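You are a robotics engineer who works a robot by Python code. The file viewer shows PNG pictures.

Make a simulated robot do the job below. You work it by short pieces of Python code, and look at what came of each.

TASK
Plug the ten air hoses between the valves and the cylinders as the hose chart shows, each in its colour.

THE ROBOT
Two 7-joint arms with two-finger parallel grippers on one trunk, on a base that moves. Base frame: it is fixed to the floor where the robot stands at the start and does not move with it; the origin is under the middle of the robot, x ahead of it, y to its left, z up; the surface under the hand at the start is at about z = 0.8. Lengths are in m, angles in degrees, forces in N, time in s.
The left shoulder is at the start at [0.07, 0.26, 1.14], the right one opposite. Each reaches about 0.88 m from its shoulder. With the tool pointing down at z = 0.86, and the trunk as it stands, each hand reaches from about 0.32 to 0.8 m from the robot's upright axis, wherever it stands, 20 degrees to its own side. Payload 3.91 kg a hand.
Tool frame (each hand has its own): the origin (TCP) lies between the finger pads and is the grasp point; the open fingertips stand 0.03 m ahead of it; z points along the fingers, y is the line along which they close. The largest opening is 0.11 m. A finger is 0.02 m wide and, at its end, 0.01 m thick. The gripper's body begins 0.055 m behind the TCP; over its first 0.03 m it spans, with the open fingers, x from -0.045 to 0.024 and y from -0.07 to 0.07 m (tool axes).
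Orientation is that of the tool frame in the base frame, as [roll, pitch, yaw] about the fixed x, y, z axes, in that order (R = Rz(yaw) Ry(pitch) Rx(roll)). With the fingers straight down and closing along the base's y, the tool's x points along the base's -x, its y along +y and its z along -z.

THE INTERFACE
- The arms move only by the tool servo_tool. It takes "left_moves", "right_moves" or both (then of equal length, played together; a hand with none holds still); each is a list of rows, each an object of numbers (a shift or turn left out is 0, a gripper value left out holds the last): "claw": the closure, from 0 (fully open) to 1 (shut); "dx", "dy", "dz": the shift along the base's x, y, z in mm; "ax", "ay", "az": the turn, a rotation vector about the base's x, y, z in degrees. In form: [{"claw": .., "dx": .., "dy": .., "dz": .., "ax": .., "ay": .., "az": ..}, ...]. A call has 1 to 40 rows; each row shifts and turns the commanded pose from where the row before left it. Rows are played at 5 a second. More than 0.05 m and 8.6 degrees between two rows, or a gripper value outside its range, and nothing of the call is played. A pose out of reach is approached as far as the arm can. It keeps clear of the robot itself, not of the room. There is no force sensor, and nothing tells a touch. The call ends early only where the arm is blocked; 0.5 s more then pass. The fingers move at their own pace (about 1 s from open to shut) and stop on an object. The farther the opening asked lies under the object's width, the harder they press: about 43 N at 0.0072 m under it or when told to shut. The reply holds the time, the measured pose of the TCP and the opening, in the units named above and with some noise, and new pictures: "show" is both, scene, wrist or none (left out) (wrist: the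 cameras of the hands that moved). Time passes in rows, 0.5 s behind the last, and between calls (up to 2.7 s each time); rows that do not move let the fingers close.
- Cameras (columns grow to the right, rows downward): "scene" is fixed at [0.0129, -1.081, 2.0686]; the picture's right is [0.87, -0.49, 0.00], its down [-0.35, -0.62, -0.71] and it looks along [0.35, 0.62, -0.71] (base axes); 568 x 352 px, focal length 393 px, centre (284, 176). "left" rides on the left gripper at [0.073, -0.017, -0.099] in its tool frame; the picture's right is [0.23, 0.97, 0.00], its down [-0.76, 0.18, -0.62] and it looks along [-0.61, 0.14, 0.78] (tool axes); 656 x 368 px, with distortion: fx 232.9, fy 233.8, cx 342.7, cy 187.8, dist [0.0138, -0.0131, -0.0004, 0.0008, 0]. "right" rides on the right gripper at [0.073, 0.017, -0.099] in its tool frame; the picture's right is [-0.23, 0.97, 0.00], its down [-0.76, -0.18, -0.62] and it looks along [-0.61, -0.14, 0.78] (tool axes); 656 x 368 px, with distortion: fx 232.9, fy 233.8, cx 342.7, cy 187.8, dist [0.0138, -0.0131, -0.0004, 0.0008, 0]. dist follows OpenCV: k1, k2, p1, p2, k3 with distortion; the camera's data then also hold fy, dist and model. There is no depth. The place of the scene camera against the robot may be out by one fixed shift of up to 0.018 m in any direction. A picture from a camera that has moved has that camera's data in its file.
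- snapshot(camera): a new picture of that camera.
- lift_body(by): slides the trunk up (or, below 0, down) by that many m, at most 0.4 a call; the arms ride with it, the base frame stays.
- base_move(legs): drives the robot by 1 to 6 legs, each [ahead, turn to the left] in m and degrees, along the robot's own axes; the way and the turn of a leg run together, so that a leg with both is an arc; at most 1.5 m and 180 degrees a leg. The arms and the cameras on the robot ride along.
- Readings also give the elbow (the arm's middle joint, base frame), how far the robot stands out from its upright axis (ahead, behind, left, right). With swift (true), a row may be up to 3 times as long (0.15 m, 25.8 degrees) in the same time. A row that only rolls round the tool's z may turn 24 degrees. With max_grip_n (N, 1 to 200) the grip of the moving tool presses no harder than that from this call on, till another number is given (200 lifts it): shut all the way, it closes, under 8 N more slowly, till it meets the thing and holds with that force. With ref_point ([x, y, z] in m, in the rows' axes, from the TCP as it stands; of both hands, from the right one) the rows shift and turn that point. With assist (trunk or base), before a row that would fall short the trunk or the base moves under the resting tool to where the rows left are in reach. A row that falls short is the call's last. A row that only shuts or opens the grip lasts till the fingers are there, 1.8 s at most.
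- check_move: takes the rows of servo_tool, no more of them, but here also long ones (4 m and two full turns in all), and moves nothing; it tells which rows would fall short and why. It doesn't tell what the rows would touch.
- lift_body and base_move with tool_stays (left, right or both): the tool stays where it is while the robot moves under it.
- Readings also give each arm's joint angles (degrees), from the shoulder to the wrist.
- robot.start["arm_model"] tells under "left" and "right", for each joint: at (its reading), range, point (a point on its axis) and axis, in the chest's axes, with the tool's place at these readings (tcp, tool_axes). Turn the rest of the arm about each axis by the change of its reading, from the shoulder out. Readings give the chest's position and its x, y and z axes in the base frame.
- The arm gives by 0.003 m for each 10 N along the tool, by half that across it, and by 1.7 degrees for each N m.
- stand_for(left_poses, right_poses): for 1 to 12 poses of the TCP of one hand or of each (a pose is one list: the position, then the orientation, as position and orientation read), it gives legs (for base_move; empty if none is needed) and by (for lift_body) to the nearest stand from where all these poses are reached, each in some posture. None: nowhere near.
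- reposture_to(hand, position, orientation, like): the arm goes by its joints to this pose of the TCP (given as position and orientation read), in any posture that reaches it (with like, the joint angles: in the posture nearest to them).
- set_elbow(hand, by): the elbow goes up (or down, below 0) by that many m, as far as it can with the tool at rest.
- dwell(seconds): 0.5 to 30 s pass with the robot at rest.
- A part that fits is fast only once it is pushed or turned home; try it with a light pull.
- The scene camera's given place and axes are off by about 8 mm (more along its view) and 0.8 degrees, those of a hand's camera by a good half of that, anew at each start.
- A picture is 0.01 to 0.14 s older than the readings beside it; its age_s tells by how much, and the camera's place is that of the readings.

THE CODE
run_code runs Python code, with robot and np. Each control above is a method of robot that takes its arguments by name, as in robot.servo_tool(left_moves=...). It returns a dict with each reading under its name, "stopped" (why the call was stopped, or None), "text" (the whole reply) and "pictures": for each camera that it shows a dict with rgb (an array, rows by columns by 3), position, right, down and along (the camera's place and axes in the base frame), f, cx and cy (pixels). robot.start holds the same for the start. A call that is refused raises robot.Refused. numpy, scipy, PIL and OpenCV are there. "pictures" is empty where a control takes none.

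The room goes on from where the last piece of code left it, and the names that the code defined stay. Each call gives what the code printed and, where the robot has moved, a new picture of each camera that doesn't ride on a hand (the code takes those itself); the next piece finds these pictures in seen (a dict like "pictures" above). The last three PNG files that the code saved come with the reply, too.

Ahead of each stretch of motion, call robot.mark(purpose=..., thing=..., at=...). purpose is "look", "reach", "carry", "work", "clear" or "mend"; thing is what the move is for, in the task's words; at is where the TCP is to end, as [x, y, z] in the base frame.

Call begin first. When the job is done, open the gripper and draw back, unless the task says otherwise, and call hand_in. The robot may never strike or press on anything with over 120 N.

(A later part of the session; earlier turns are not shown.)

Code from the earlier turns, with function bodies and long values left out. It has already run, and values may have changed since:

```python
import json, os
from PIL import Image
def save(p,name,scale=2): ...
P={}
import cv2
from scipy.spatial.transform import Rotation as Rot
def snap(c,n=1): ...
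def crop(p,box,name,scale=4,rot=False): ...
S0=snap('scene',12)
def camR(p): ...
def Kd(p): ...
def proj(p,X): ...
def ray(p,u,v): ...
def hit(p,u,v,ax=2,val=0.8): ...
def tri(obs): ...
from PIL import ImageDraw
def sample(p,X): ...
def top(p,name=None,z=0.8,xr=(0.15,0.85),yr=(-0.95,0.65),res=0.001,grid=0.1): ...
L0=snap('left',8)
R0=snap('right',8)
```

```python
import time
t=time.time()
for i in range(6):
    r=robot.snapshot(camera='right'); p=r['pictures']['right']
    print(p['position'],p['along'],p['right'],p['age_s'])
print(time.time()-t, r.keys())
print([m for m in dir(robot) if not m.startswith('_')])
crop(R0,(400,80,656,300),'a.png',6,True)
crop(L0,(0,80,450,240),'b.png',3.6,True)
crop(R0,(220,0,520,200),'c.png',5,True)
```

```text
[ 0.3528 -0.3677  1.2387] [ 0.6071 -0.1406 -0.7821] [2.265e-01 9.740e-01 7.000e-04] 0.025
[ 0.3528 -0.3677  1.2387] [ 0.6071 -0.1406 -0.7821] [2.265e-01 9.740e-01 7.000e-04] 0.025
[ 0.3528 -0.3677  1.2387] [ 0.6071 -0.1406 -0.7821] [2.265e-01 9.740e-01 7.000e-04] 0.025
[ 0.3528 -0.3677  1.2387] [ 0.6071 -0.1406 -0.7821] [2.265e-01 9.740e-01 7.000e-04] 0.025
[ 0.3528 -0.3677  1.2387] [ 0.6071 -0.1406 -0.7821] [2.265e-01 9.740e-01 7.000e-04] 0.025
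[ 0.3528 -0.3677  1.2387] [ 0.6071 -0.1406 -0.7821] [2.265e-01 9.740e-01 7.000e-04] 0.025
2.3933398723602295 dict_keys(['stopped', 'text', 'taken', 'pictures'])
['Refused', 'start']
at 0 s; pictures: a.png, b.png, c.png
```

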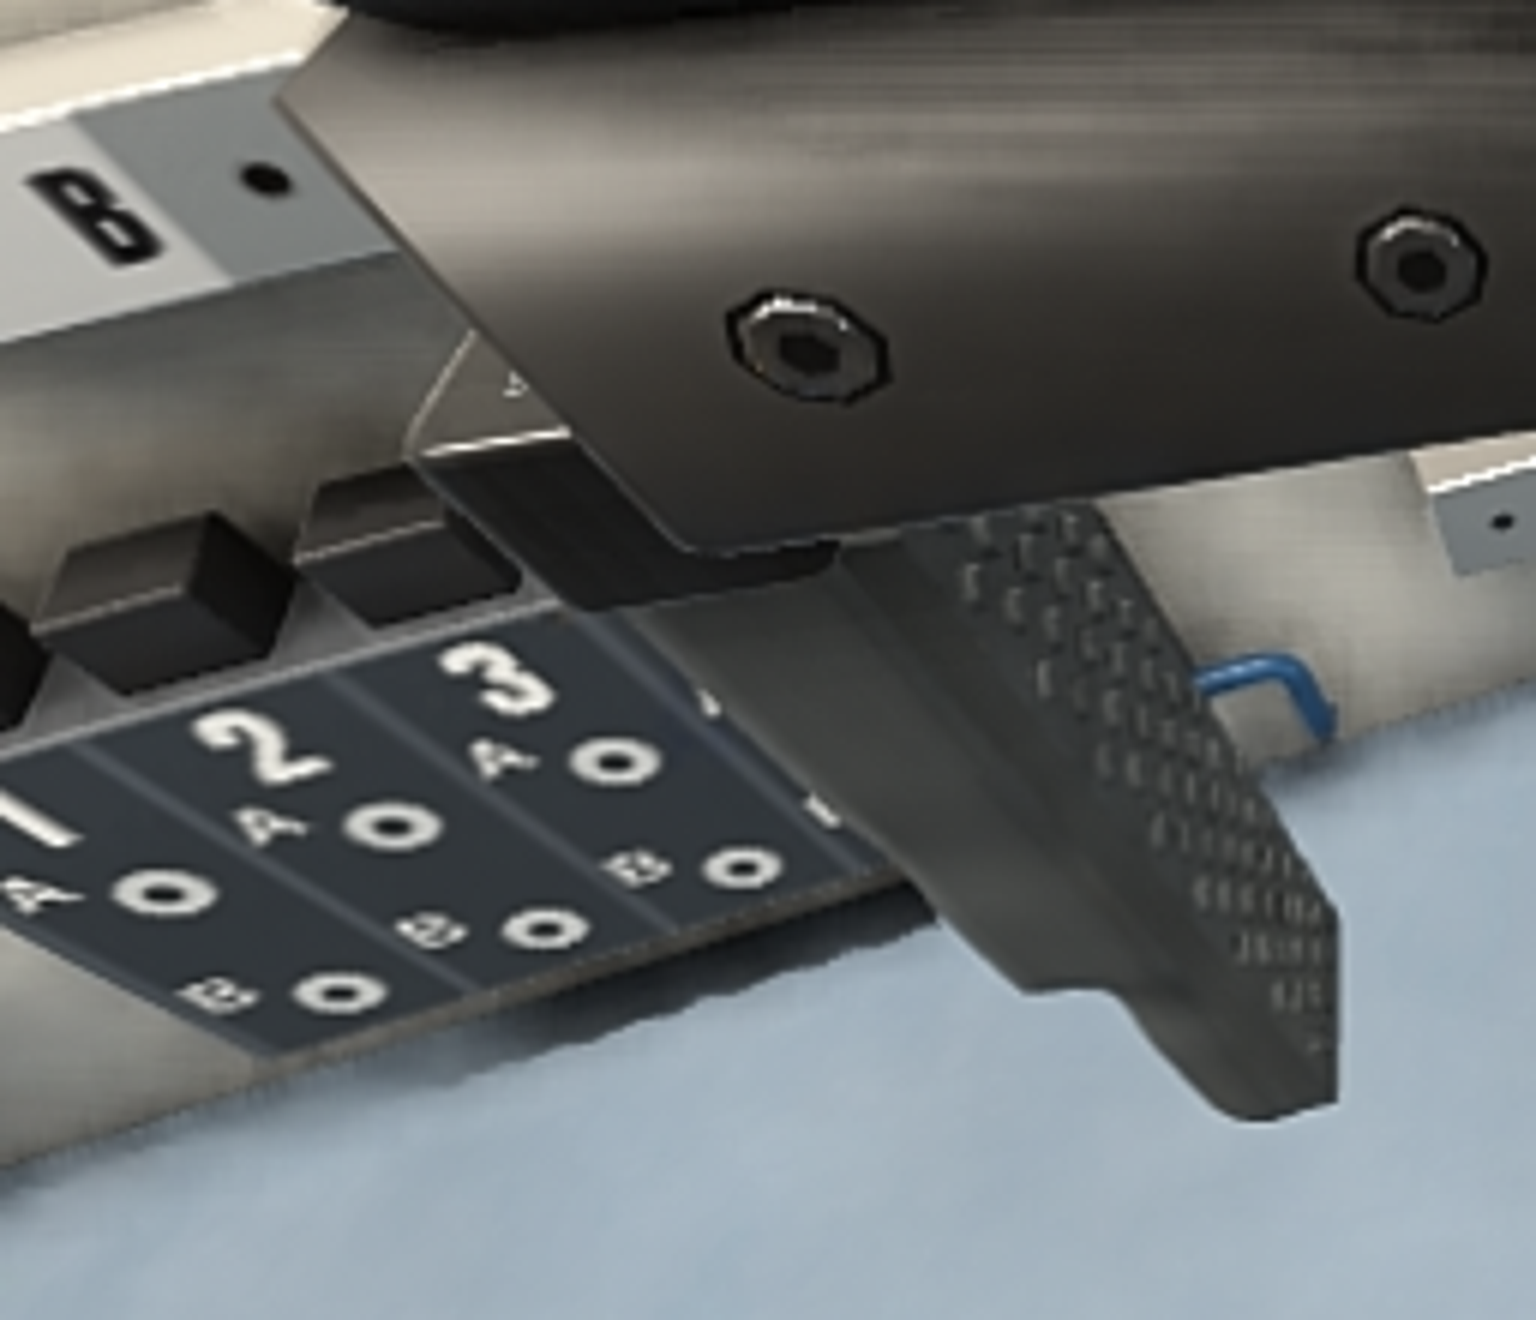

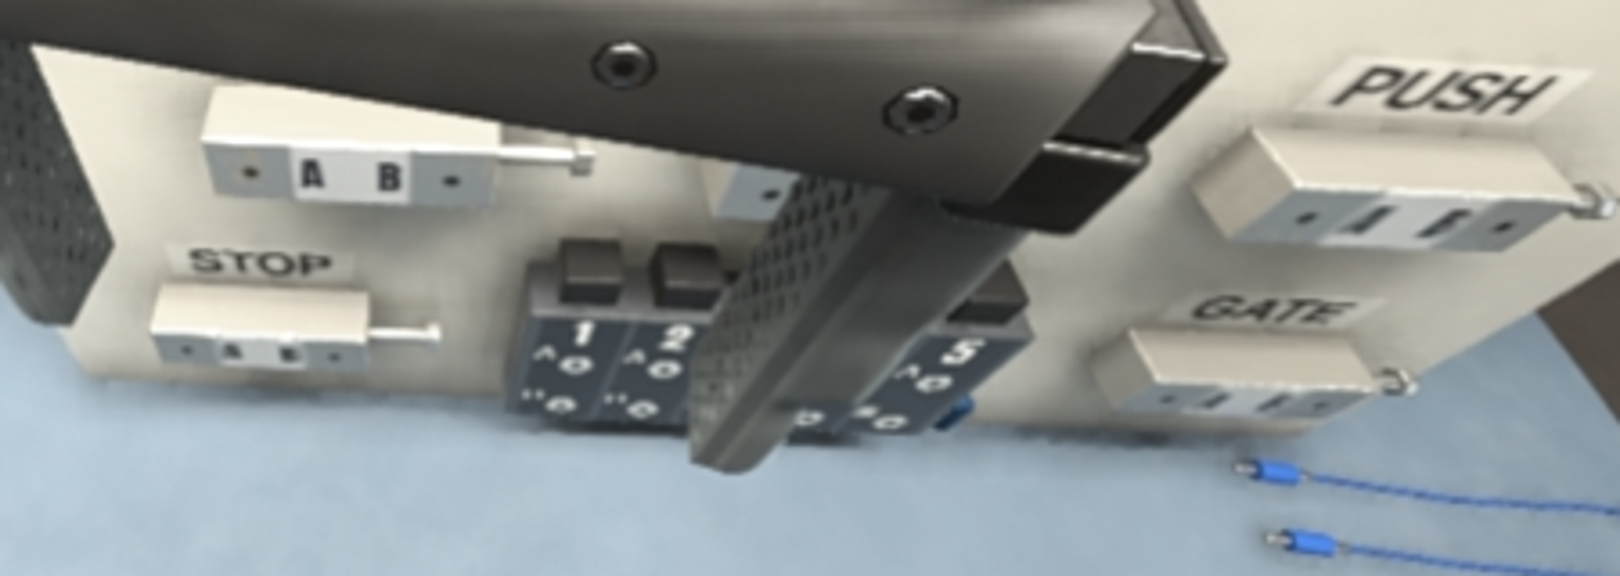

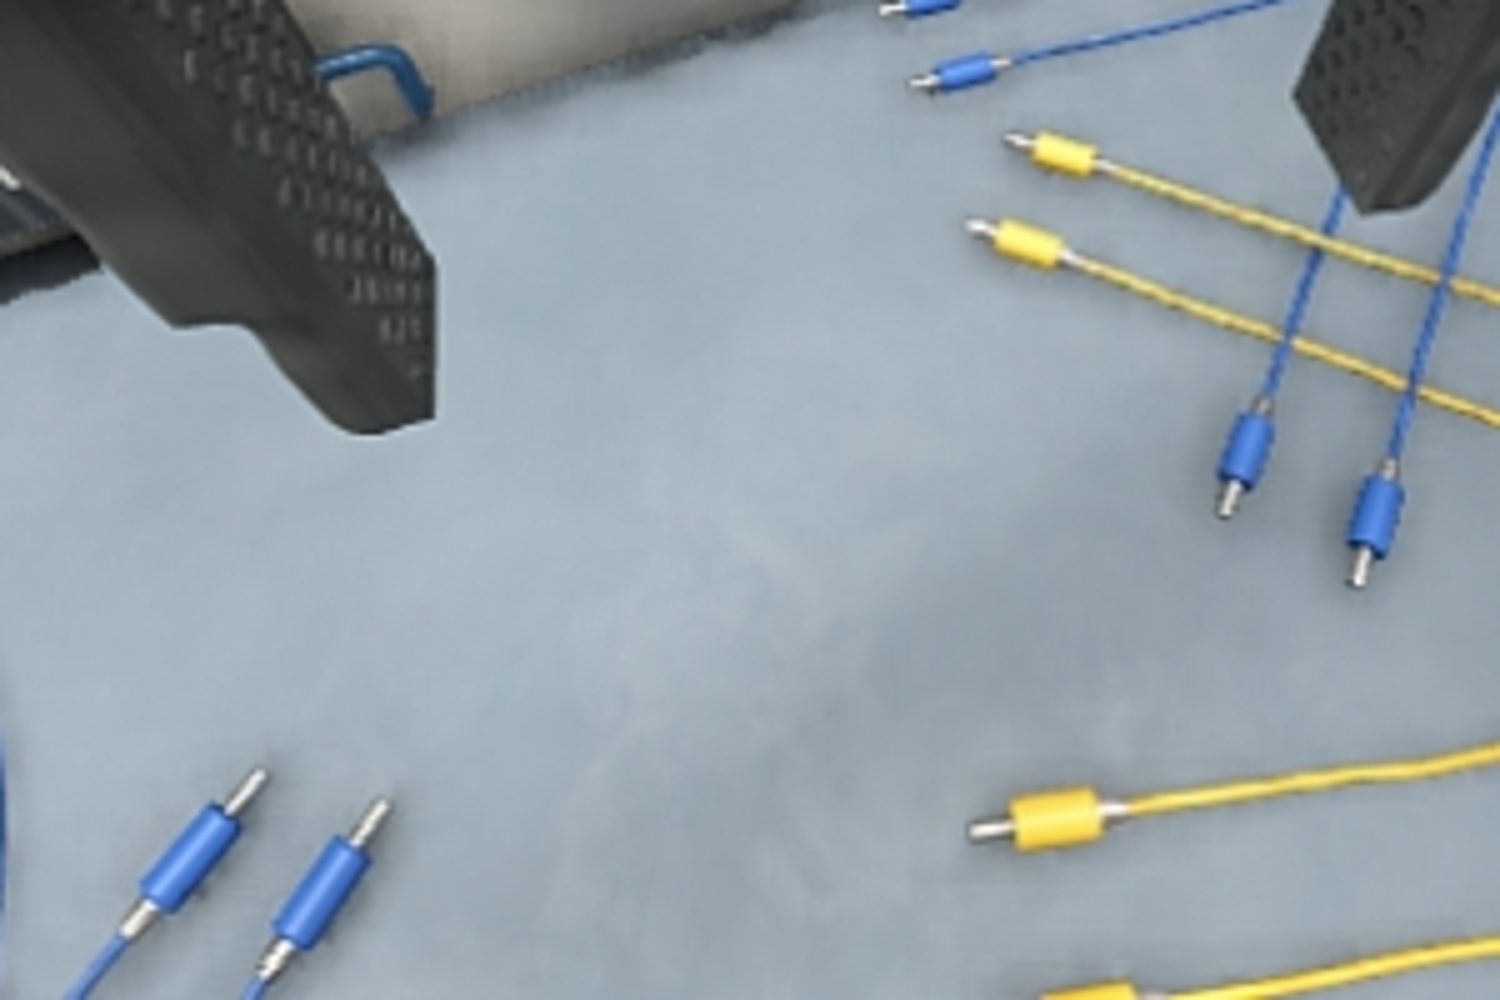

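```python
a=robot.snapshot(camera='right')['pictures']['right']['rgb'].astype(float);b=robot.snapshot(camera='right')['pictures']['right']['rgb'].astype(float)
print('noise',np.std(a-b))
oR={k:(656-x/6-.5,300-y/6-.5) for k,(x,y) in {'1A':(165,892),'2A':(393,826),'3A':(615,762),'1B':(340,992),'2B':(546,929),'3B':(742,867),'CLAMPB':(266,180),'GATEA':(1502,521)}.items()}
oR['GATEB']=(902/2.5-.5,564/2.5-.5)
oL={k:(450-x/3.6-.5,240-y/3.6-.5) for k,(x,y) in {'1A':(575,364),'2A':(663,370),'1B':(561,405),'2B':(641,410),'5A':(934,383),'5B':(888,422),'4B':(808,418),'LIFTA':(250,172),'LIFTB':(452,180),'STOPA':(186,349),'STOPB':(335,357),'CLAMPA':(770,194),'PUSHA':(1305,217),'PUSHB':(1501,226),'GATEA':(1167,399),'GATEB':(1320,405)}.items()}
oS={k:(230+x/6,60+y/6) for k,(x,y) in {'4A':(461,686),'4B':(458,743),'5A':(513,727),'5B':(510,785),'PUSHA':(617,609),'PUSHB':(726,692),'GATEA':(659,856),'GATEB':(763,938),'CLAMPA':(371,424),'CLAMPB':(462,495),'LIFTA':(162,268),'LIFTB':(238,323)}.items()}
np.set_printoptions(precision=4,suppress=True,linewidth=160)
th=np.radians(10.2); n=np.array([np.cos(th),np.sin(th),0]); l=np.array([-np.sin(th),np.cos(th),0])
for k in sorted(set(oR)|set(oL)|set(oS)):
    obs=[(p,*o[k]) for p,o in((R0,oR),(L0,oL),(S0,oS)) if k in o]
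    if len(obs)>1:
        X,e=tri(obs);print(k,X,'n,l',round(X@n,4),round(X@l,4),e,[c for c,o in zip('RLS',(oR,oL,oS)) if k in o])
```

```text
noise 3.3737218292677515
1A [0.6208 0.0191 0.9248] n,l 0.6144 -0.0912 [array([ 0.4, -2.6]), array([-0.7,  1.7])] ['R', 'L']
1B [0.6198 0.0183 0.8707] n,l 0.6132 -0.0917 [array([ 0.4, -2.3]), array([-0.5,  1.5])] ['R', 'L']
2A [ 0.6298 -0.0314  0.9237] n,l 0.6143 -0.1424 [array([ 0.4, -2.8]), array([-0.8,  1.9])] ['R', 'L']
2B [ 0.6295 -0.0316  0.8687] n,l 0.614 -0.1426 [array([ 0.4, -2.4]), array([-0.6,  1.7])] ['R', 'L']
4B [ 0.6494 -0.1317  0.8735] n,l 0.6159 -0.2446 [array([-0.4,  3.3]), array([-1.3,  1.1])] ['L', 'S']
5A [ 0.6595 -0.181   0.9275] n,l 0.617 -0.295 [array([-0.3,  4. ]), array([-1.4,  1.4])] ['L', 'S']
5B [ 0.6604 -0.1815  0.8706] n,l 0.6178 -0.2956 [array([-0.3,  3.6]), array([-1.4,  1.3])] ['L', 'S']
CLAMPA [ 0.6339 -0.0323  1.0914] n,l 0.6182 -0.144 [array([-0.3,  5.5]), array([-1.3,  1.8])] ['L', 'S']
CLAMPB [ 0.661  -0.1149  1.0872] n,l 0.6302 -0.2301 [array([2.3, 0.2]), array([0.4, 0.4])] ['R', 'S']
GATEA [ 0.6857 -0.3193  0.9183] n,l 0.6184 -0.4357 [array([ 1.5, -1. ]), array([-1.4,  3.8]), array([-0.9,  1.6])] ['R', 'L', 'S']
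GATEB [ 0.7015 -0.4081  0.9187] n,l 0.6182 -0.5258 [array([ 2.1, -0.6]), array([-1.9,  3.7]), array([-1.,  2.])] ['R', 'L', 'S']
LIFTA [0.5902 0.1864 1.097 ] n,l 0.6139 0.079 [array([-0.2,  5.5]), array([-1.2,  1.6])] ['L', 'S']
LIFTB [0.6057 0.1013 1.0976] n,l 0.6141 -0.0075 [array([-0.3,  5.8]), array([-1.3,  1.8])] ['L', 'S']
PUSHA [ 0.6762 -0.2567  1.0882] n,l 0.6201 -0.3723 [array([-0.3,  5.3]), array([-1.3,  1.8])] ['L', 'S']
PUSHB [ 0.6928 -0.3457  1.0867] n,l 0.6206 -0.4629 [array([-0.3,  5.1]), array([-1.3,  1.8])] ['L', 'S']
at 0 s; pictures: none, as the robot has not moved
```

```python
AM=robot.start['arm_model']
def fk(h,q,chest=np.array([0,0,1.14]),yaw=0,full=False):
    m=AM[h];R=np.eye(3);t=np.zeros(3);pts=[];axs=[]
    for i in range(7):
        a=np.array(m['axis'][i]);a=a/np.linalg.norm(a);p=np.array(m['point'][i])
        pts.append(R@p+t);axs.append(R@a)
        an=np.radians(q[i]-m['at'][i]);K=np.array([[0,-a[2],a[1]],[a[2],0,-a[0]],[-a[1],a[0],0]])
        Ri=np.eye(3)+np.sin(an)*K+(1-np.cos(an))*K@K
        t=R@(p-Ri@p)+t;R=R@Ri
    C=Rot.from_euler('z',yaw,degrees=True).as_matrix()
    P=C@(R@np.array(m['tcp'])+t)+chest;Rt=C@R@np.array(m['tool_axes']).T
    if full: return P,Rt,np.array(pts)@C.T+chest,np.array(axs)@C.T
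    return P,Rt
for h in('left','right'):
    P,Rt,pts,axs=fk(h,np.zeros(7),full=True);print(h,P);print(Rt);print(np.hstack([pts,axs]))
    print(fk(h,robot.start[h+'_joint angles'])[0],robot.start[h+'_position'])
def front(p,name=None,nv=0.615,lr=(-0.6,0.25),zr=(0.8,1.2),res=0.0005):
    ls=np.arange(lr[1],lr[0],-res);zs=np.arange(zr[1],zr[0],-res)
    Lg,Z=np.meshgrid(ls,zs)
    X=nv*n+Lg[...,None]*l+Z[...,None]*np.array([0,0,1.])
    im=Image.fromarray(np.clip(sample(p,X),0,255).astype(np.uint8))
    if name: im.save(name)
    return im
front(R0,'a.png',lr=(-0.28,-0.06),zr=(0.84,1.12),res=0.00025)
top(R0,'b.png',z=0.807,xr=(0.36,0.5),yr=(-0.5,-0.12),res=0.00025,grid=0.02)
r=robot.check_move(right_moves=[dict(dx=0,dy=0,dz=-50,az=90)]);print(r['text'])
```

```text
left [0.0699 0.2603 0.2622]
[[-1.     -0.0001 -0.0001]
 [-0.0001  1.      0.    ]
 [ 0.0001  0.     -1.    ]]
[[ 0.0699  0.188   1.1401  0.     -1.      0.0001]
 [ 0.0699  0.2603  1.1402  1.     -0.      0.0001]
 [ 0.0699  0.2603  1.0266 -0.0001  0.0001  1.    ]
 [ 0.1009  0.2603  0.7618  0.     -1.      0.    ]
 [ 0.0699  0.2603  0.5297  1.      0.0001 -0.    ]
 [ 0.0699  0.2603  0.4522  0.0001 -1.     -0.    ]
 [ 0.0699  0.2603  0.3972  0.0001 -0.      1.    ]]
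[0.4473 0.0941 1.2706] [0.4474, 0.0933, 1.2709]
right [ 0.0698 -0.2602  0.2621]
[[-1.     -0.0001 -0.    ]
 [-0.0001  1.     -0.0003]
 [ 0.     -0.0003 -1.    ]]
[[ 0.0699 -0.1876  1.1401  0.     -1.      0.0001]
 [ 0.0699 -0.26    1.1401 -1.     -0.     -0.0001]
 [ 0.0698 -0.2601  1.0266  0.0001 -0.0003 -1.    ]
 [ 0.1008 -0.26    0.7617  0.0001 -1.      0.0002]
 [ 0.0698 -0.2602  0.5296 -1.     -0.0001 -0.    ]
 [ 0.0698 -0.2602  0.4521  0.0001 -1.      0.0002]
 [ 0.0698 -0.2602  0.3971 -0.     -0.0003 -1.    ]]
[ 0.4241 -0.385   1.1403] [0.4238, -0.3861, 1.1402]
every row is in reach
at 0 s; pictures: scene, a.png, b.png
```

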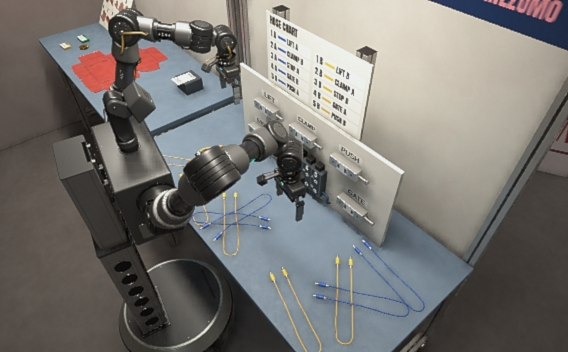

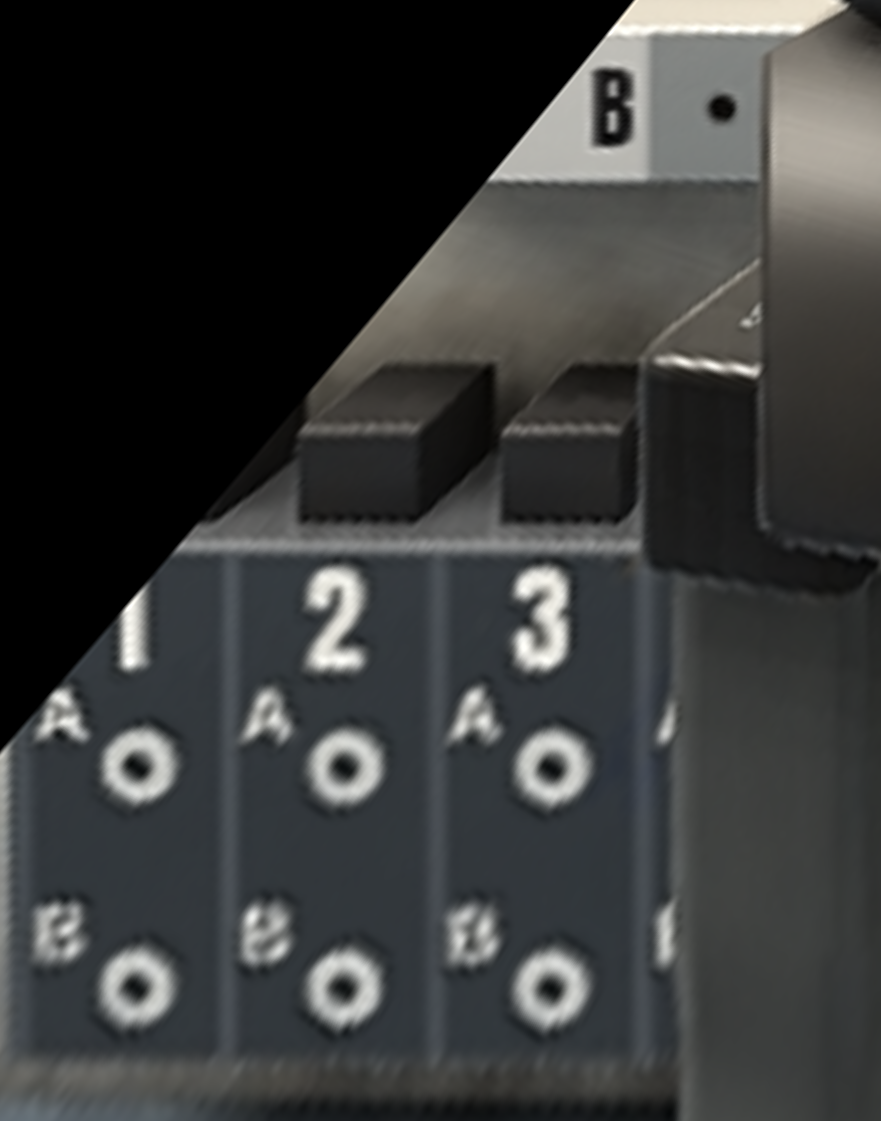

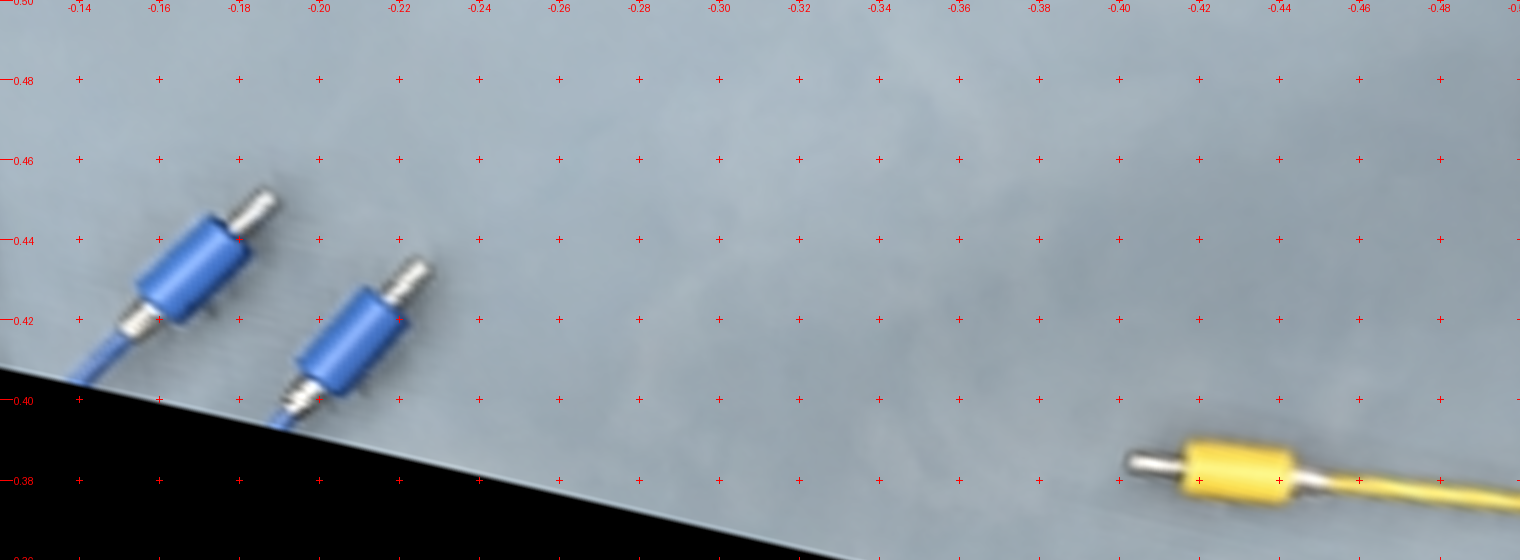

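```python
from scipy.optimize import least_squares
ez=np.array([0,0,1.])
def dirv(a): return np.array([np.cos(np.radians(a)),np.sin(np.radians(a)),0])
def toolR(yaw,tau=50,roll=0):
    d=dirv(yaw);t=np.radians(tau)
    z=d*np.sin(t)-ez*np.cos(t);x=d*np.cos(t)+ez*np.sin(t)
    R=np.stack([x,np.cross(z,x),z],1)
    return Rot.from_rotvec(d*np.radians(roll)).as_matrix()@R
def ikall(h,P,R,chest=np.array([0,0,1.14]),yaw=0,N=25,seed=0):
    rg=np.array(AM[h]['range']);rs=np.random.RandomState(seed);out=[]
    for i in range(N):
        q0=rs.uniform(rg[:,0]+1,rg[:,1]-1)
        def f(q):
            p,Rr=fk(h,q,chest,yaw);return np.r_[(p-P)*100,Rot.from_matrix(Rr@R.T).as_rotvec()*20]
        s=least_squares(f,q0,bounds=(rg[:,0],rg[:,1]),max_nfev=60,x_scale=50)
        if s.cost<1e-3: out.append(s.x)
    return out
def show(h,P,R,**k):
    o=ikall(h,P,R,**k);rg=np.array(AM[h]['range'])
    o=sorted(o,key=lambda q:-np.min(np.minimum(q-rg[:,0],rg[:,1]-q)))
    print(h,np.round(P,2),len(o))
    for q in o[:3]: print('    ',np.round(q).astype(int),'elbow',np.round(fk(h,q,k.get('chest',np.array([0,0,1.14])),k.get('yaw',0),True)[2][3],2))
def pn(nv,lv,z): return nv*n+lv*l+z*ez
t=time.time()
for h,p,y in [('right',(0.382,-0.43),85),('right',(0.62,-0.513),52),('right',(0.475,-0.537),140),('right',(0.675,-0.483),92),('right',(0.414,-0.208),-45),('right',(0.233,-0.157),205),('left',(0.233,-0.157),205),('left',(0.385,0.012),66),('right',(0.385,0.012),66),('left',(0.22,0.245),90),('left',(0.365,0.255),-40)]:
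    R=toolR(y);print(y,end=' ');show(h,np.array([*p,0.807])-R@[-0.006,0,0.025],R,N=15)
for h,lv,z in [('right',-0.245,0.87),('right',-0.526,0.92),('right',-0.37,1.09),('right',-0.144,1.09),('left',-0.19,0.87),('left',0.14,0.92),('left',0.08,1.09),('left',-0.23,1.09)]:
    R=toolR(10.2);print(lv,z,end=' ');show(h,pn(0.595,lv,z)-R@[-0.006,0,0.025],R,N=15)
print(time.time()-t)
# finger corners in tool frame
def totool(h,X):
    P=np.array(robot.start[h+'_position']);R=Rot.from_euler('xyz',robot.start[h+'_orientation'],degrees=True).as_matrix();return R.T@(X-P)
for x,y in[(1336,915),(1336,1100)]:
    print(totool('right',hit(R0,656-x/6-.5,300-y/6-.5,1,-0.3861+0.055)))
for x,y in[(1295,95),(1360,212)]:
    print(totool('right',hit(R0,520-x/5-.5,200-y/5-.5,1,-0.3861-0.055)))
```

```text
85 right [ 0.38 -0.45  0.83] 9
     [  43   84  -62   99  -54   40 -157] elbow [ 0.13 -0.63  1.1 ]
     [  36   83  -54   99  -56   39 -158] elbow [ 0.13 -0.63  1.09]
     [ -52  119  -13  102   16   45 -130] elbow [ 0.23 -0.59  1.23]
52 right [ 0.61 -0.53  0.83] 3
     [  89   63 -127   63   -7   45 -110] elbow [ 0.27 -0.58  1.12]
     [  62   59  -61   49  -63   32 -152] elbow [ 0.27 -0.57  1.05]
     [  56   11   70   63    0 -115   75] elbow [ 0.38 -0.36  0.94]
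140 right [ 0.49 -0.55  0.83] 0
92 right [ 0.68 -0.5   0.83] 0
-45 right [ 0.4  -0.2   0.83] 0
205 right [ 0.25 -0.15  0.83] 0
205 left [ 0.25 -0.15  0.83] 3
     [  99  -18 -134   97    1   33 -117] elbow [0.42 0.12 1.18]
     [ 103  -23 -142   97   14   33 -111] elbow [0.41 0.1  1.2 ]
     [  59  -10  -75   88  -84   12 -150] elbow [0.39 0.16 0.96]
66 left [ 0.38 -0.    0.83] 0
66 right [ 0.38 -0.    0.83] 4
     [  85   24 -126  133   -2  -46  -92] elbow [ 0.42 -0.39  1.09]
     [  76   29 -112  133  -16  -46  -92] elbow [ 0.4  -0.42  1.05]
     [ 41  27 -60 133 -63 -45 -91] elbow [ 0.31 -0.41  0.89]
90 left [0.22 0.23 0.83] 1
     [  89  -21 -129  142  -84   17  159] elbow [0.41 0.1  1.11]
-40 left [0.35 0.26 0.83] 0
-0.245 0.87 right [ 0.61 -0.14  0.89] 10
     [ 78  30 -84 111 -67 -55 -35] elbow [ 0.41 -0.42  1.07]
     [  24   -4   -8  113  -24  -88 -157] elbow [ 0.25 -0.23  0.81]
     [ 75  30 -80 111 -69 -56 -37] elbow [ 0.4  -0.42  1.06]
-0.526 0.92 right [ 0.66 -0.42  0.94] 10
     [  95   63 -103   99  -34  -19  -72] elbow [ 0.27 -0.58  1.15]
     [ 79  63 -79  98 -44 -22 -77] elbow [ 0.27 -0.58  1.11]
     [ 54  55 -36  96 -62 -30 -88] elbow [ 0.27 -0.56  1.02]
-0.37 1.09 right [ 0.64 -0.26  1.11] 6
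     [-45 140  53 112 -45 -15 -31] elbow [ 0.3  -0.48  1.34]
     [102  44 -74 109 -80 -24 -40] elbow [ 0.35 -0.5   1.21]
     [101  44 -72 109 -81 -25 -40] elbow [ 0.35 -0.5   1.2 ]
-0.144 1.09 right [ 0.6  -0.04  1.11] 5
     [116  12 -92 107 -82 -24  -4] elbow [ 0.41 -0.31  1.3 ]
     [115  12 -91 107 -83 -25  -4] elbow [ 0.41 -0.31  1.3 ]
     [115  12 -90 107 -84 -25  -5] elbow [ 0.41 -0.31  1.3 ]
-0.19 0.87 left [ 0.6  -0.08  0.89] 6
     [  54   -8  -65   84  -12 -101  -96] elbow [0.38 0.18 0.93]
     [  58   -8  -80   83   30 -101 -124] elbow [0.39 0.18 0.95]
     [  61  -11  -88   78   57 -103 -144] elbow [0.39 0.16 0.96]
0.14 0.92 left [0.55 0.24 0.94] 6
     [  33   27  -37  132   16 -108 -145] elbow [0.28 0.42 0.86]
     [  23   -2    1  132  -32 -108 -144] elbow [0.25 0.25 0.81]
     [  27  -20   22  131  -60 -108 -143] elbow [0.26 0.14 0.83]
0.08 1.09 left [0.56 0.18 1.11] 3
     [ 138   17 -120  125  -73  -16   24] elbow [0.33 0.34 1.4 ]
     [ 133   19 -112  125  -81  -17   24] elbow [0.35 0.36 1.38]
     [ 132   19 -111  125  -82  -17   23] elbow [0.35 0.36 1.38]
-0.23 1.09 left [ 0.61 -0.12  1.11] 4
     [  72  -22  -50   77   -1 -114 -120] elbow [0.4  0.1  1.06]
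     [  75  -21  -56   76   15 -114 -130] elbow [0.41 0.1  1.07]
     [  76  -20  -60   76   24 -115 -136] elbow [0.41 0.1  1.07]
92.37113046646118
[-0.0063  0.055   0.024 ]
[0.0125 0.055  0.0246]
[-0.0062 -0.055   0.0245]
[ 0.0119 -0.055   0.0247]
at 0 s; pictures: none, as the robot has not moved
```

```python
Z0={}
for h in('left','right'):
    P,Rt,pts,axs=fk(h,np.zeros(7),chest=np.zeros(3),full=True);Z0[h]=(P,Rt,pts,axs,np.array(AM[h]['range']))
def skew(a): return np.array([[0,-a[2],a[1]],[a[2],0,-a[0]],[-a[1],a[0],0]])
def fkb(h,Q):
    P0,R0_,pts,axs,rg=Z0[h];N=len(Q);R=np.tile(np.eye(3),(N,1,1));t=np.zeros((N,3));PT=[];AX=[]
    for i in range(7):
        PT.append(R@pts[i]+t);AX.append(R@axs[i]);K=skew(axs[i]);a=np.radians(Q[:,i])[:,None,None]
        Ri=np.eye(3)+np.sin(a)*K+(1-np.cos(a))*(K@K)
        t=np.einsum('nij,nj->ni',R,pts[i]-Ri@pts[i])+t;R=R@Ri
    return R@P0+t,R@R0_,np.stack(PT,1),np.stack(AX,1)
def ikb(h,P,R,Q,it=60,cen=0.0):
    rg=Z0[h][4];Q=Q.copy();mid=rg.mean(1);half=(rg[:,1]-rg[:,0])/2
    for k in range(it):
        p,r,PT,AX=fkb(h,Q)
        e=np.concatenate([P-p,0.25*Rot.from_matrix(R@r.transpose(0,2,1)).as_rotvec()],1)
        J=np.concatenate([np.cross(AX,p[:,None]-PT),0.25*AX],2).transpose(0,2,1)
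        A=J@J.transpose(0,2,1)+1e-4*np.eye(6)
        dq=(J.transpose(0,2,1)@np.linalg.solve(A,e[...,None]))[...,0]
        lock=((Q<=rg[:,0]+1e-6)&(dq<0))|((Q>=rg[:,1]-1e-6)&(dq>0))
        J=J*(~lock)[:,None,:];A=J@J.transpose(0,2,1)+1e-4*np.eye(6)
        g=-cen*((Q-mid)/half)**5*(~lock) if k<it-8 else 0*Q
        dq=(J.transpose(0,2,1)@np.linalg.solve(A,(e-(J@g[...,None])[...,0])[...,None]))[...,0]+g
        dq=np.degrees(dq);m=np.abs(dq).max(1,keepdims=True);dq*=np.minimum(1,25/np.maximum(m,1e-9))
        Q=np.clip(Q+dq,rg[:,0],rg[:,1])
    p,r,PT,AX=fkb(h,Q)
    err=np.linalg.norm(np.concatenate([P-p,0.25*Rot.from_matrix(R@r.transpose(0,2,1)).as_rotvec()],1),axis=1)
    return Q,err,PT
def best(h,P,R,stand,N=40,ret=False):
    bx,by,hd,cz=stand;C=Rot.from_euler('z',hd,degrees=True).as_matrix()
    Pc=C.T@(P-np.array([bx,by,cz]));Rc=C.T@R;rg=Z0[h][4]
    Q=np.random.RandomState(1).uniform(rg[:,0],rg[:,1],(N,7))
    Q,err,PT=ikb(h,Pc,Rc,Q,50,0.15)
    mg=np.minimum(Q-rg[:,0],rg[:,1]-Q).min(1);mg[err>1e-3]=-1
    mg[PT[:,3,2]+cz<0.93]=-1
    i=np.argmax(mg)
    return (mg[i],Q[i],C@PT[i,3]+[bx,by,cz]) if ret else mg[i]
GP=np.array([-0.006,0,0.025])
tasks=[]
for nm,h,p,y in [('Y1','right',(0.382,-0.43),85),('Y2','right',(0.62,-0.513),52),('B1','right',(0.475,-0.537),140),('B2','right',(0.675,-0.483),92),('B3r','right',(0.414,-0.208),-45),('B3l','left',(0.414,-0.208),-45),('B4r','right',(0.233,-0.157),205),('B4l','left',(0.233,-0.157),205),('Y3l','left',(0.385,0.012),66),('Y3r','right',(0.385,0.012),66),('Y4l','left',(0.22,0.245),90),('Y4r','right',(0.22,0.245),90),('Y5','left',(0.365,0.255),-40)]:
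    R=toolR(y);tasks.append((nm,h,np.array([*p,0.807])-R@GP,R))
for nm,h,lv,z in [('4Br','right',-0.245,0.87),('GB','right',-0.526,0.92),('PA','right',-0.37,1.09),('CAr','right',-0.144,1.09),('2Br','right',-0.14,0.87),('3Bl','left',-0.19,0.87),('SA','left',0.14,0.92),('LA','left',0.08,1.09),('CBl','left',-0.23,1.09)]:
    R=toolR(10.2);tasks.append((nm,h,pn(0.595,lv,z)-R@GP,R))
t=time.time()
print(' '*26+' '.join(f'{t_[0]:>4}' for t_ in tasks))
for st in [(0,0,0,1.14),(0,0,0,1.28),(0,0,0,1.42),(-0.1,0,0,1.14),(-0.1,0,0,1.28),(-0.1,0,0,1.4),(-0.2,0,0,1.2),(-0.2,0,0,1.3),(0,0,-30,1.2),(0,0,-30,1.35),(0,0,25,1.35)]:
    print(f'{str(st):26}'+' '.join(f'{best(h,P,R,st):4.0f}' for nm,h,P,R in tasks))
print(time.time()-t)
```

```text
Y1   Y2   B1   B2  B3r  B3l  B4r  B4l  Y3l  Y3r  Y4l  Y4r   Y5  4Br   GB   PA  CAr  2Br  3Bl   SA   LA  CBl
(0, 0, 0, 1.14)             18   44   -1   -1   -1   15    0   15   -1   11    0   13   -1   28   45   22   18   18   14    9   11    1
(0, 0, 0, 1.28)             17   32   -1   -1    1   21    8   10   -1   31   -1   21   21   44   55   31   18   42   15   25   10    7
(0, 0, 0, 1.42)             27   -1   -1   -1   15   14    4   -1    6   39   -1   17   41   47   67   38   34   35    5   45   21   10
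(-0.1, 0, 0, 1.14)          20   -1   -1   -1    1   19    9   12   -1   28    5   19   13   41   49   28   23   34   10   15   13   -1
(-0.1, 0, 0, 1.28)          25   -1   -1   -1    7   19    5    4   -1   46    0   21   33   47   60   40   27   36    6   39   14    2
(-0.1, 0, 0, 1.4)           20   -1   -1   -1   27   10    3   -1   -1   44   -1   16   47   39   36   50   37   28   -1   55   31    2
(-0.2, 0, 0, 1.2)           22   -1   -1   -1    9   16   -1    1    0   48    0   20   38   38   17   39   27   27   -1   44   21   -1
(-0.2, 0, 0, 1.3)           -1   -1   -1   -1   24   11   -1   -1   -1   43   -1   17   51   30   -1   47   29   19   -1   51   32   -1
(0, 0, -30, 1.2)            22   -1   -1   -1    1   23   -1   29    2   26   -1   -1    4   18   34   28    3    7    2   -1   -1    6
(0, 0, -30, 1.35)           14   -1   -1   -1   18   35   -1   23   -1   25    1    1   24   13   23   29    6    3   20   16   -1    4
(0, 0, 25, 1.35)            41   23   -1   -1    0    0   11   -1   -1   31   -1   35   43   35   48   14   10   38   -1   36   20   -1
23.270874738693237
at 0 s; pictures: none, as the robot has not moved
```

```python
from scipy.interpolate import PchipInterpolator, CubicSpline
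import pickle
GP=np.array([-0.006,0,0.025])
def s2T(s):
    R=toolR(s[3],s[4],s[5]);return np.array(s[:3])-R@GP,R
CMD={}
for h in('left','right'):
    P=np.array(AM[h]['tcp'])+[0,0,1.14];R=toolR(-180,0)
    CMD[h]=np.r_[P+R@GP,-180,0,0]
LAST=dict(robot.start);VIEWS=[];CLAW={'left':0.,'right':0.}
def meas(h,r=None):
    r=r or LAST
    return np.array(r[h+'_position']),Rot.from_euler('xyz',r[h+'_orientation'],degrees=True).as_matrix()
def plan(s0,wps,vmax=0.04,wmax=7.5,ease=2.0,blend=True,nmin=1):
    # smooth path: corners of the way points rounded by a quadratic blend
    W=np.array([s0]+[np.array(w,float) for w in wps]);pts=[W[0]]
    if len(W)==2 or not blend:
        for a,b in zip(W[:-1],W[1:]): pts+=[a+(b-a)*t for t in np.linspace(0,1,60)[1:]]
    else:
        ln=np.linalg.norm(np.diff(W[:,:3],axis=0),axis=1)+1e-6;cur=W[0]
        for i in range(1,len(W)-1):
            fa=min(0.5,0.08/ln[i-1]);fb=min(0.5,0.08/ln[i])
            a=W[i]+(W[i-1]-W[i])*fa;b=W[i]+(W[i+1]-W[i])*fb
            pts+=[cur+(a-cur)*t for t in np.linspace(0,1,40)[1:]]
            pts+=[(1-t)**2*a+2*t*(1-t)*W[i]+t*t*b for t in np.linspace(0,1,40)[1:]];cur=b
        pts+=[cur+(W[-1]-cur)*t for t in np.linspace(0,1,40)[1:]]
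    pts=np.array(pts);T=[s2T(s) for s in pts]
    c=[0]+[max(np.linalg.norm(b[0]-a[0])/vmax,np.degrees(Rot.from_matrix(b[1]@a[1].T).magnitude())/wmax)+1e-9 for a,b in zip(T[:-1],T[1:])]
    c=np.cumsum(c);N=max(nmin,int(np.ceil(c[-1]+(ease if c[-1]>1 else 0))))
    while True:
        k=np.arange(N)+0.5;w=np.minimum(1,np.minimum(k,N-k)/max(ease,1e-6)) if N>2 else np.ones(N)
        if c[-1]/w.sum()*w.max()<=1.05: break
        N+=1
    u=np.cumsum(w)/w.sum()*c[-1]
    return np.stack([np.interp(u,c,pts[:,j]) for j in range(6)],1)
def rows(s0,S,claw=None,c0=None):
    out=[];P0,R0_=s2T(s0)
    for i,s in enumerate(S):
        P,R=s2T(s);d=(P-P0)*1000;a=Rot.from_matrix(R@R0_.T).as_rotvec(degrees=True)
        r=dict(dx=float(d[0]),dy=float(d[1]),dz=float(d[2]),ax=float(a[0]),ay=float(a[1]),az=float(a[2]))
        if claw is not None: r['claw']=float(claw[i] if np.ndim(claw) else claw)
        out.append(r);P0,R0_=P,R
    return out
def status(h):
    P,R=meas(h);Pc,Rc=s2T(CMD[h])
    print(h,'t',LAST['time'],'err mm',np.round((P-Pc)*1000,1),'deg',np.round(Rot.from_matrix(R@Rc.T).as_rotvec(degrees=True),2),'open',LAST[h+'_opening'],'q',np.round(LAST[h+'_joint angles']).astype(int),'elb',np.round(LAST[h+'_elbow'],2),'chest',LAST['chest position'],'stop',LAST['stopped'])
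def play(h,S,claw=None,check=True,quiet=False,**kw):
    global LAST
    rw=rows(CMD[h],S,claw)
    if check and len(rw)<=40:
        t=robot.check_move(**{h+'_moves':rw})['text']
        if 'every row is in reach' not in t: print('NOT PLAYED:',t);return False
    for i in range(0,len(rw),40):
        r=robot.servo_tool(**{h+'_moves':rw[i:i+40]},**kw);LAST=r
        if r['stopped']: print(r['text']);break
    CMD[h]=np.array(S[-1])
    if claw is not None: CLAW[h]=float(claw[-1] if np.ndim(claw) else claw)
    if not quiet: status(h)
    return not r['stopped']
def go(h,wps,claw=None,check=True,quiet=False,**kw):
    return play(h,plan(CMD[h],wps,**kw),claw,check,quiet)
def chk(h,wps,s0=None,step=0.06):
    S=plan(CMD[h] if s0 is None else s0,wps,vmax=step,wmax=step*300,ease=0,blend=False)
    if len(S)>40: return chk(h,wps,s0,step*1.3)
    return robot.check_move(**{h+'_moves':rows(CMD[h],S)})['text']
def look(h,nn=6,tag=''):
    p=snap(h,nn);p['h']=h;p['T']=meas(h);p['Tc']=s2T(CMD[h]);p['s']=CMD[h].copy();p['tag']=tag;p['open']=LAST[h+'_opening'];p['q']=LAST[h+'_joint angles'];p['id']=len(VIEWS);p.pop('r')
    VIEWS.append(p);return p
for h,p in(('left',L0),('right',R0)):
    p['h']=h;p['T']=meas(h);p['Tc']=s2T(CMD[h]);p['s']=CMD[h].copy();p['tag']='start';p['open']=0.11;p['id']=len(VIEWS);p['q']=LAST[h+'_joint angles'];VIEWS.append(p)
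def lift(by,**k):
    global LAST
    LAST=robot.lift_body(by=by,**k)
    if not k:
        for h in CMD: CMD[h][2]+=by
    for h in CMD: status(h)
def claw_for(w): return 1-w/0.11
def full(p,name,scale=2.4,rot=False): crop(p,(0,0,p['rgb'].shape[1],p['rgb'].shape[0]),name,scale,rot)
robot.mark(purpose='reach',thing='yellow hose for 3 B - STOP B',at=[0.35,0.265,0.83])
lift(0.14)
mid=[0.39,0.26,1.13,-85,32,0]
print(chk('left',[mid,[0.35,0.27,0.92,-40,50,0],[0.365,0.255,0.807,-40,50,0],[0.4,0.22,0.92,-30,50,0],[*pn(0.59,0.05,0.92),10.2,50,0]]))
```

```text
left t 2.3 err mm [ 1.  -1.7 -1.5] deg [-0.1  0.2  0. ] open 0.1099 q [ 167   -1 -146   92  -27   75 -172] elb [0.18 0.24 1.64] chest [0.0003, -0.0004, 1.2791] stop None
right t 2.3 err mm [-0.2 -0.8 -0.8] deg [-0. -0.  0.] open 0.1102 q [-15 146  22 114 -60  46 146] elb [ 0.18 -0.46  1.58] chest [0.0003, -0.0004, 1.2791] stop None
left hand would fall short: row 8, 9 (row 8: joint 3, 4 at its end (1 is at the shoulder); short by 0.009 m and 2.0 degrees; another posture of the arm reaches the last pose; with assist the robot looks for a place from which the rows are in reach)
at 2 s; pictures: scene
```

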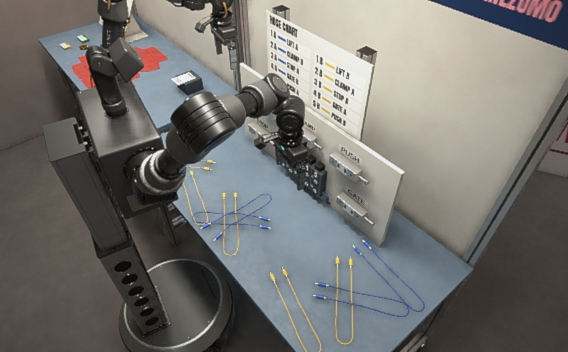

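```python
S1=snap('scene',12);L1=look('left',8,'raised');R1=look('right',8,'raised')
crop(S1,(160,120,300,270),'a.png',8)
top(S1,'b.png',xr=(0.05,0.75),yr=(-0.4,0.65),res=0.0008)
full(L1,'c.png',2.4,True)
```

```text
at 2 s; pictures: a.png, b.png, c.png
```

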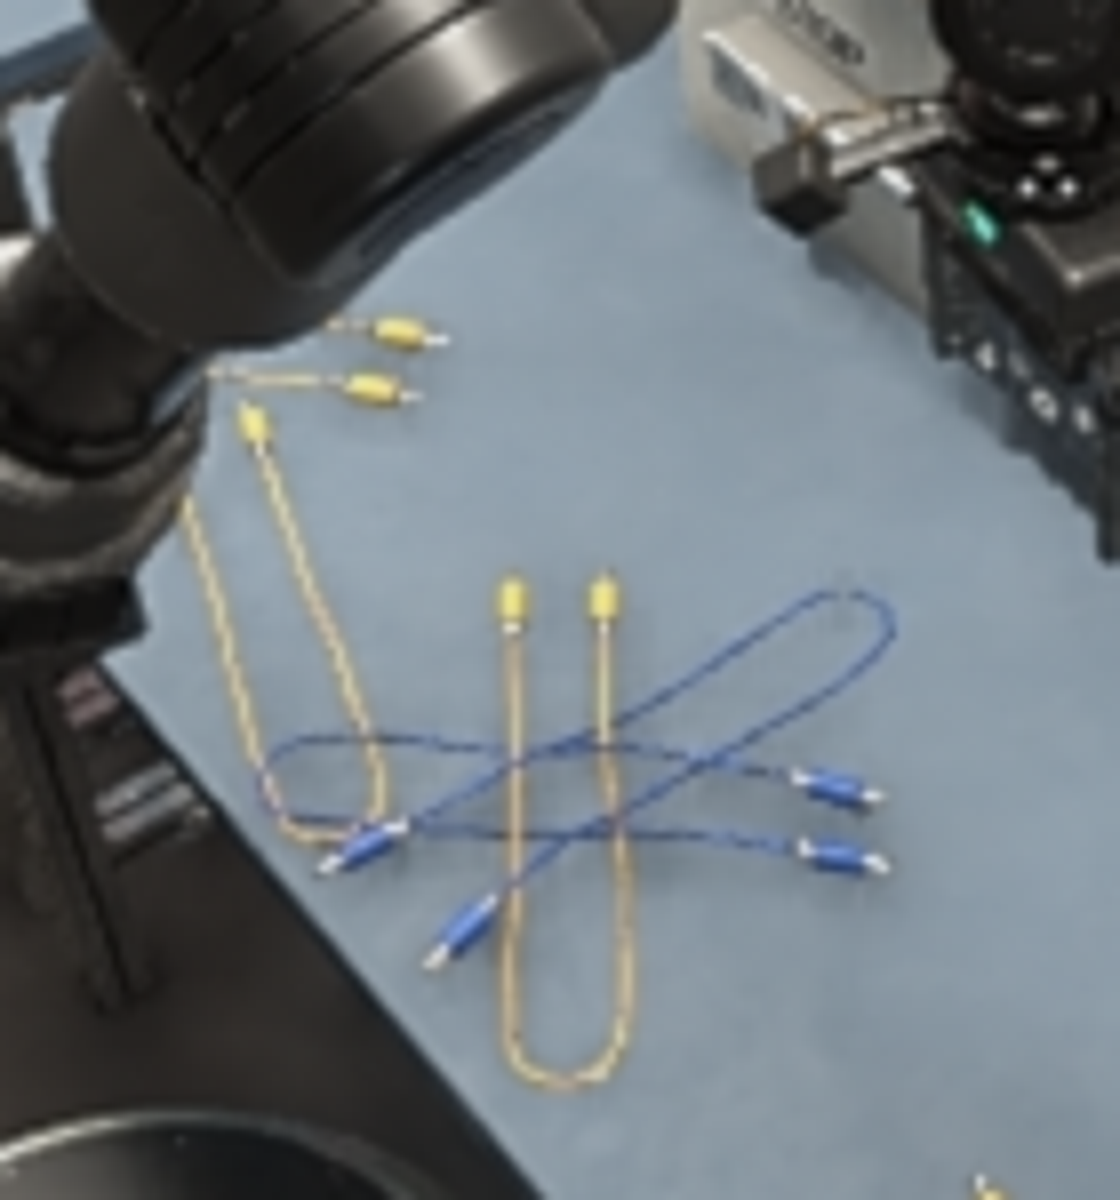

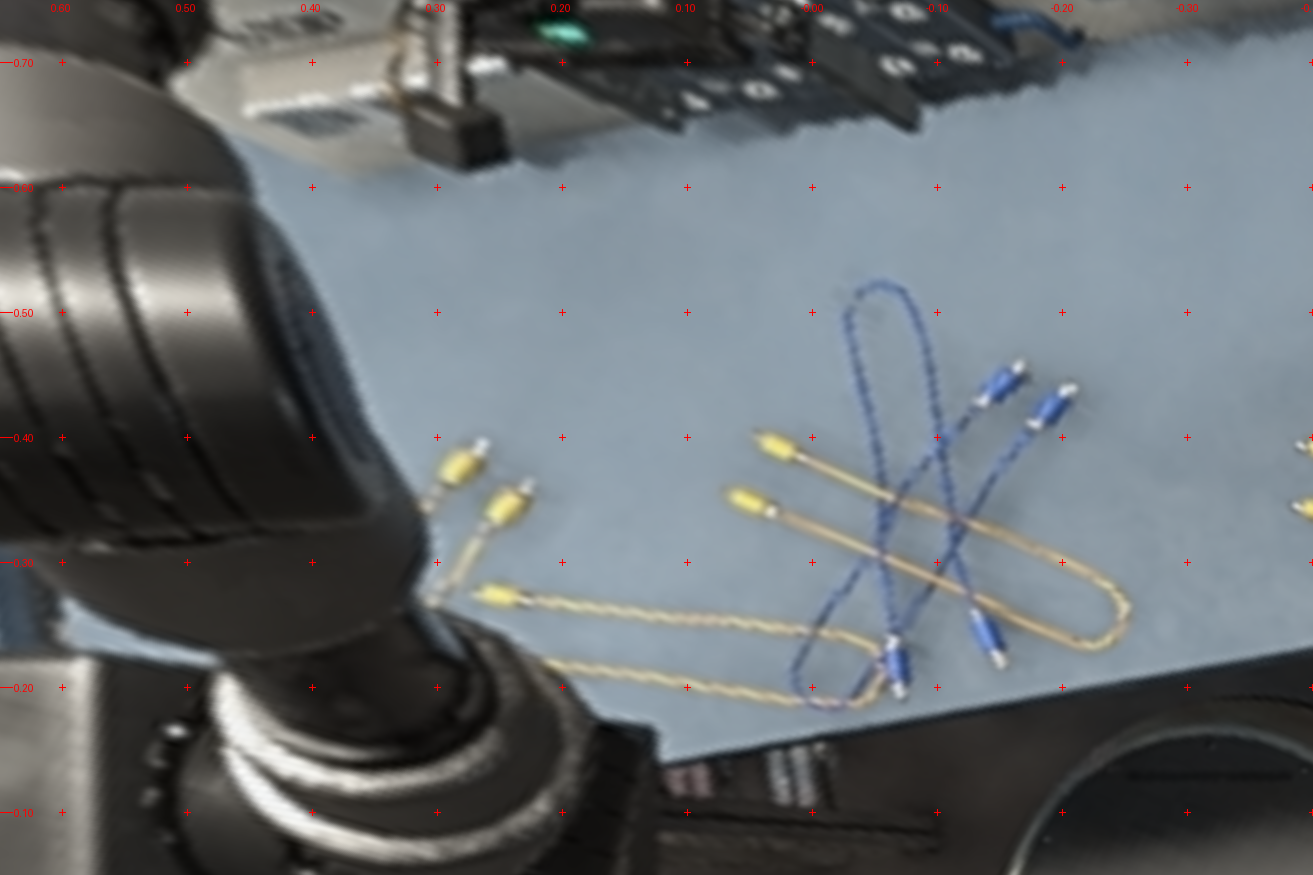

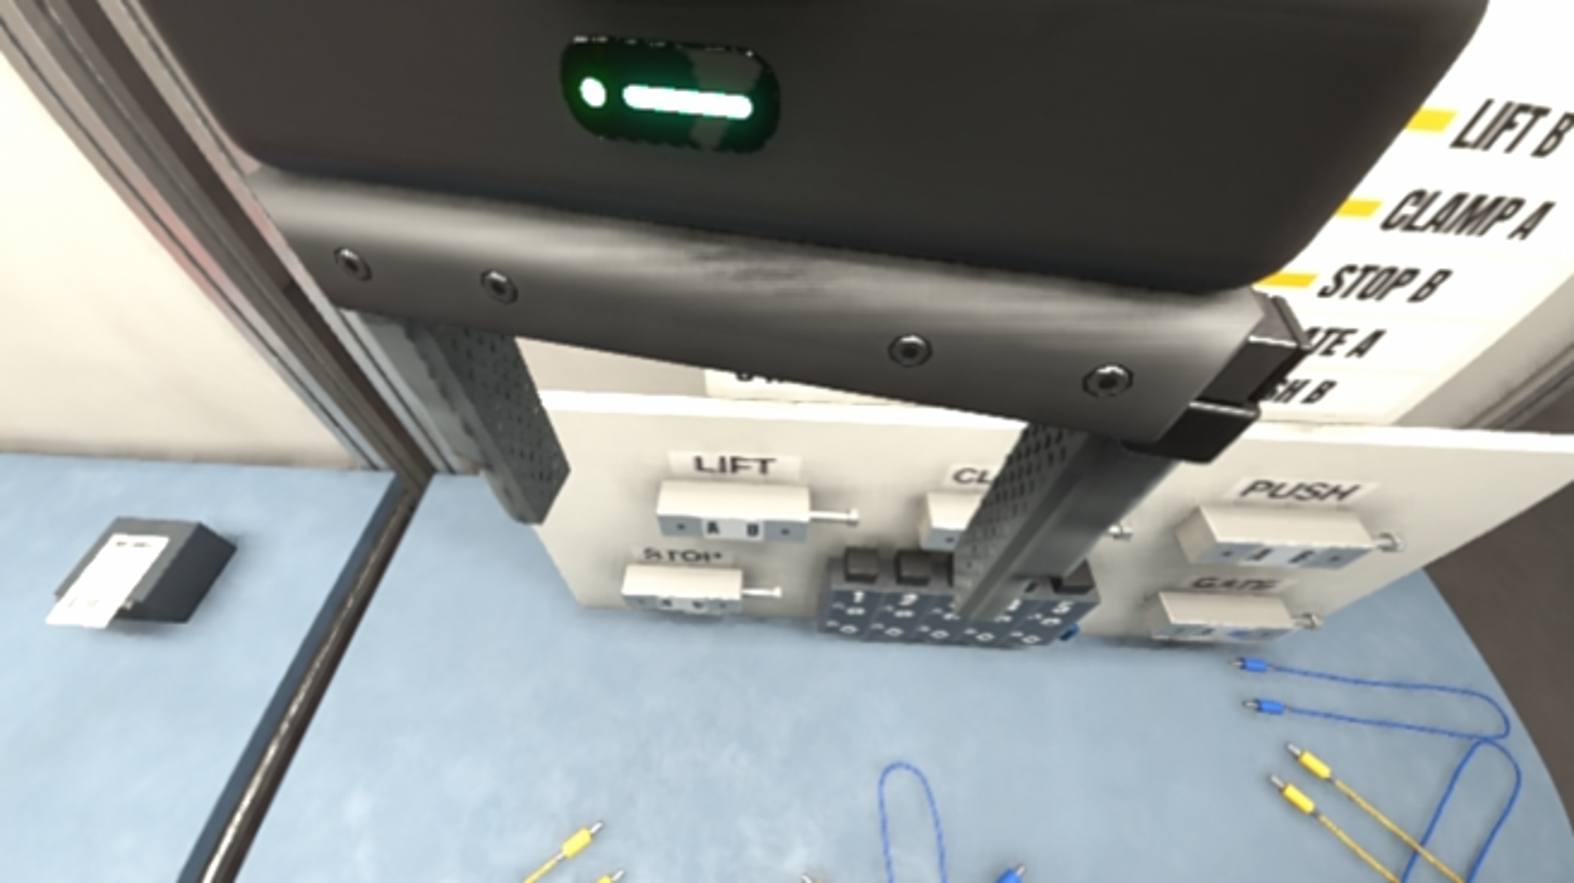

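```python
for mid in ([0.42,0.28,1.05,-85,32,0],[0.44,0.30,1.03,-80,32,0]):
    print(chk('left',[mid,[0.35,0.27,0.92,-40,50,0],[0.365,0.255,0.807,-40,50,0],[0.4,0.22,0.92,-30,50,0],[*pn(0.59,0.05,0.92),10.2,50,0]]))
    print(chk('left',[mid,[0.35,0.27,0.92,-40,50,0],[0.365,0.255,0.807,-40,50,0],[0.4,0.22,0.92,-30,50,0],[*pn(0.59,-0.19,0.87),10.2,50,0]]))
```

```text
every row is in reach
left hand would fall short: row 16 (row 16: joint 5, 7 at its end (1 is at the shoulder); short by 0.009 m and 1.0 degrees; another posture of the arm reaches the last pose; with assist the robot looks for a place from which the rows are in reach)
every row is in reach
left hand would fall short: row 16 (row 16: joint 5, 7 at its end (1 is at the shoulder); short by 0.01 m and 1.0 degrees; another posture of the arm reaches the last pose; with assist the robot looks for a place from which the rows are in reach)
at 2 s; pictures: scene
```

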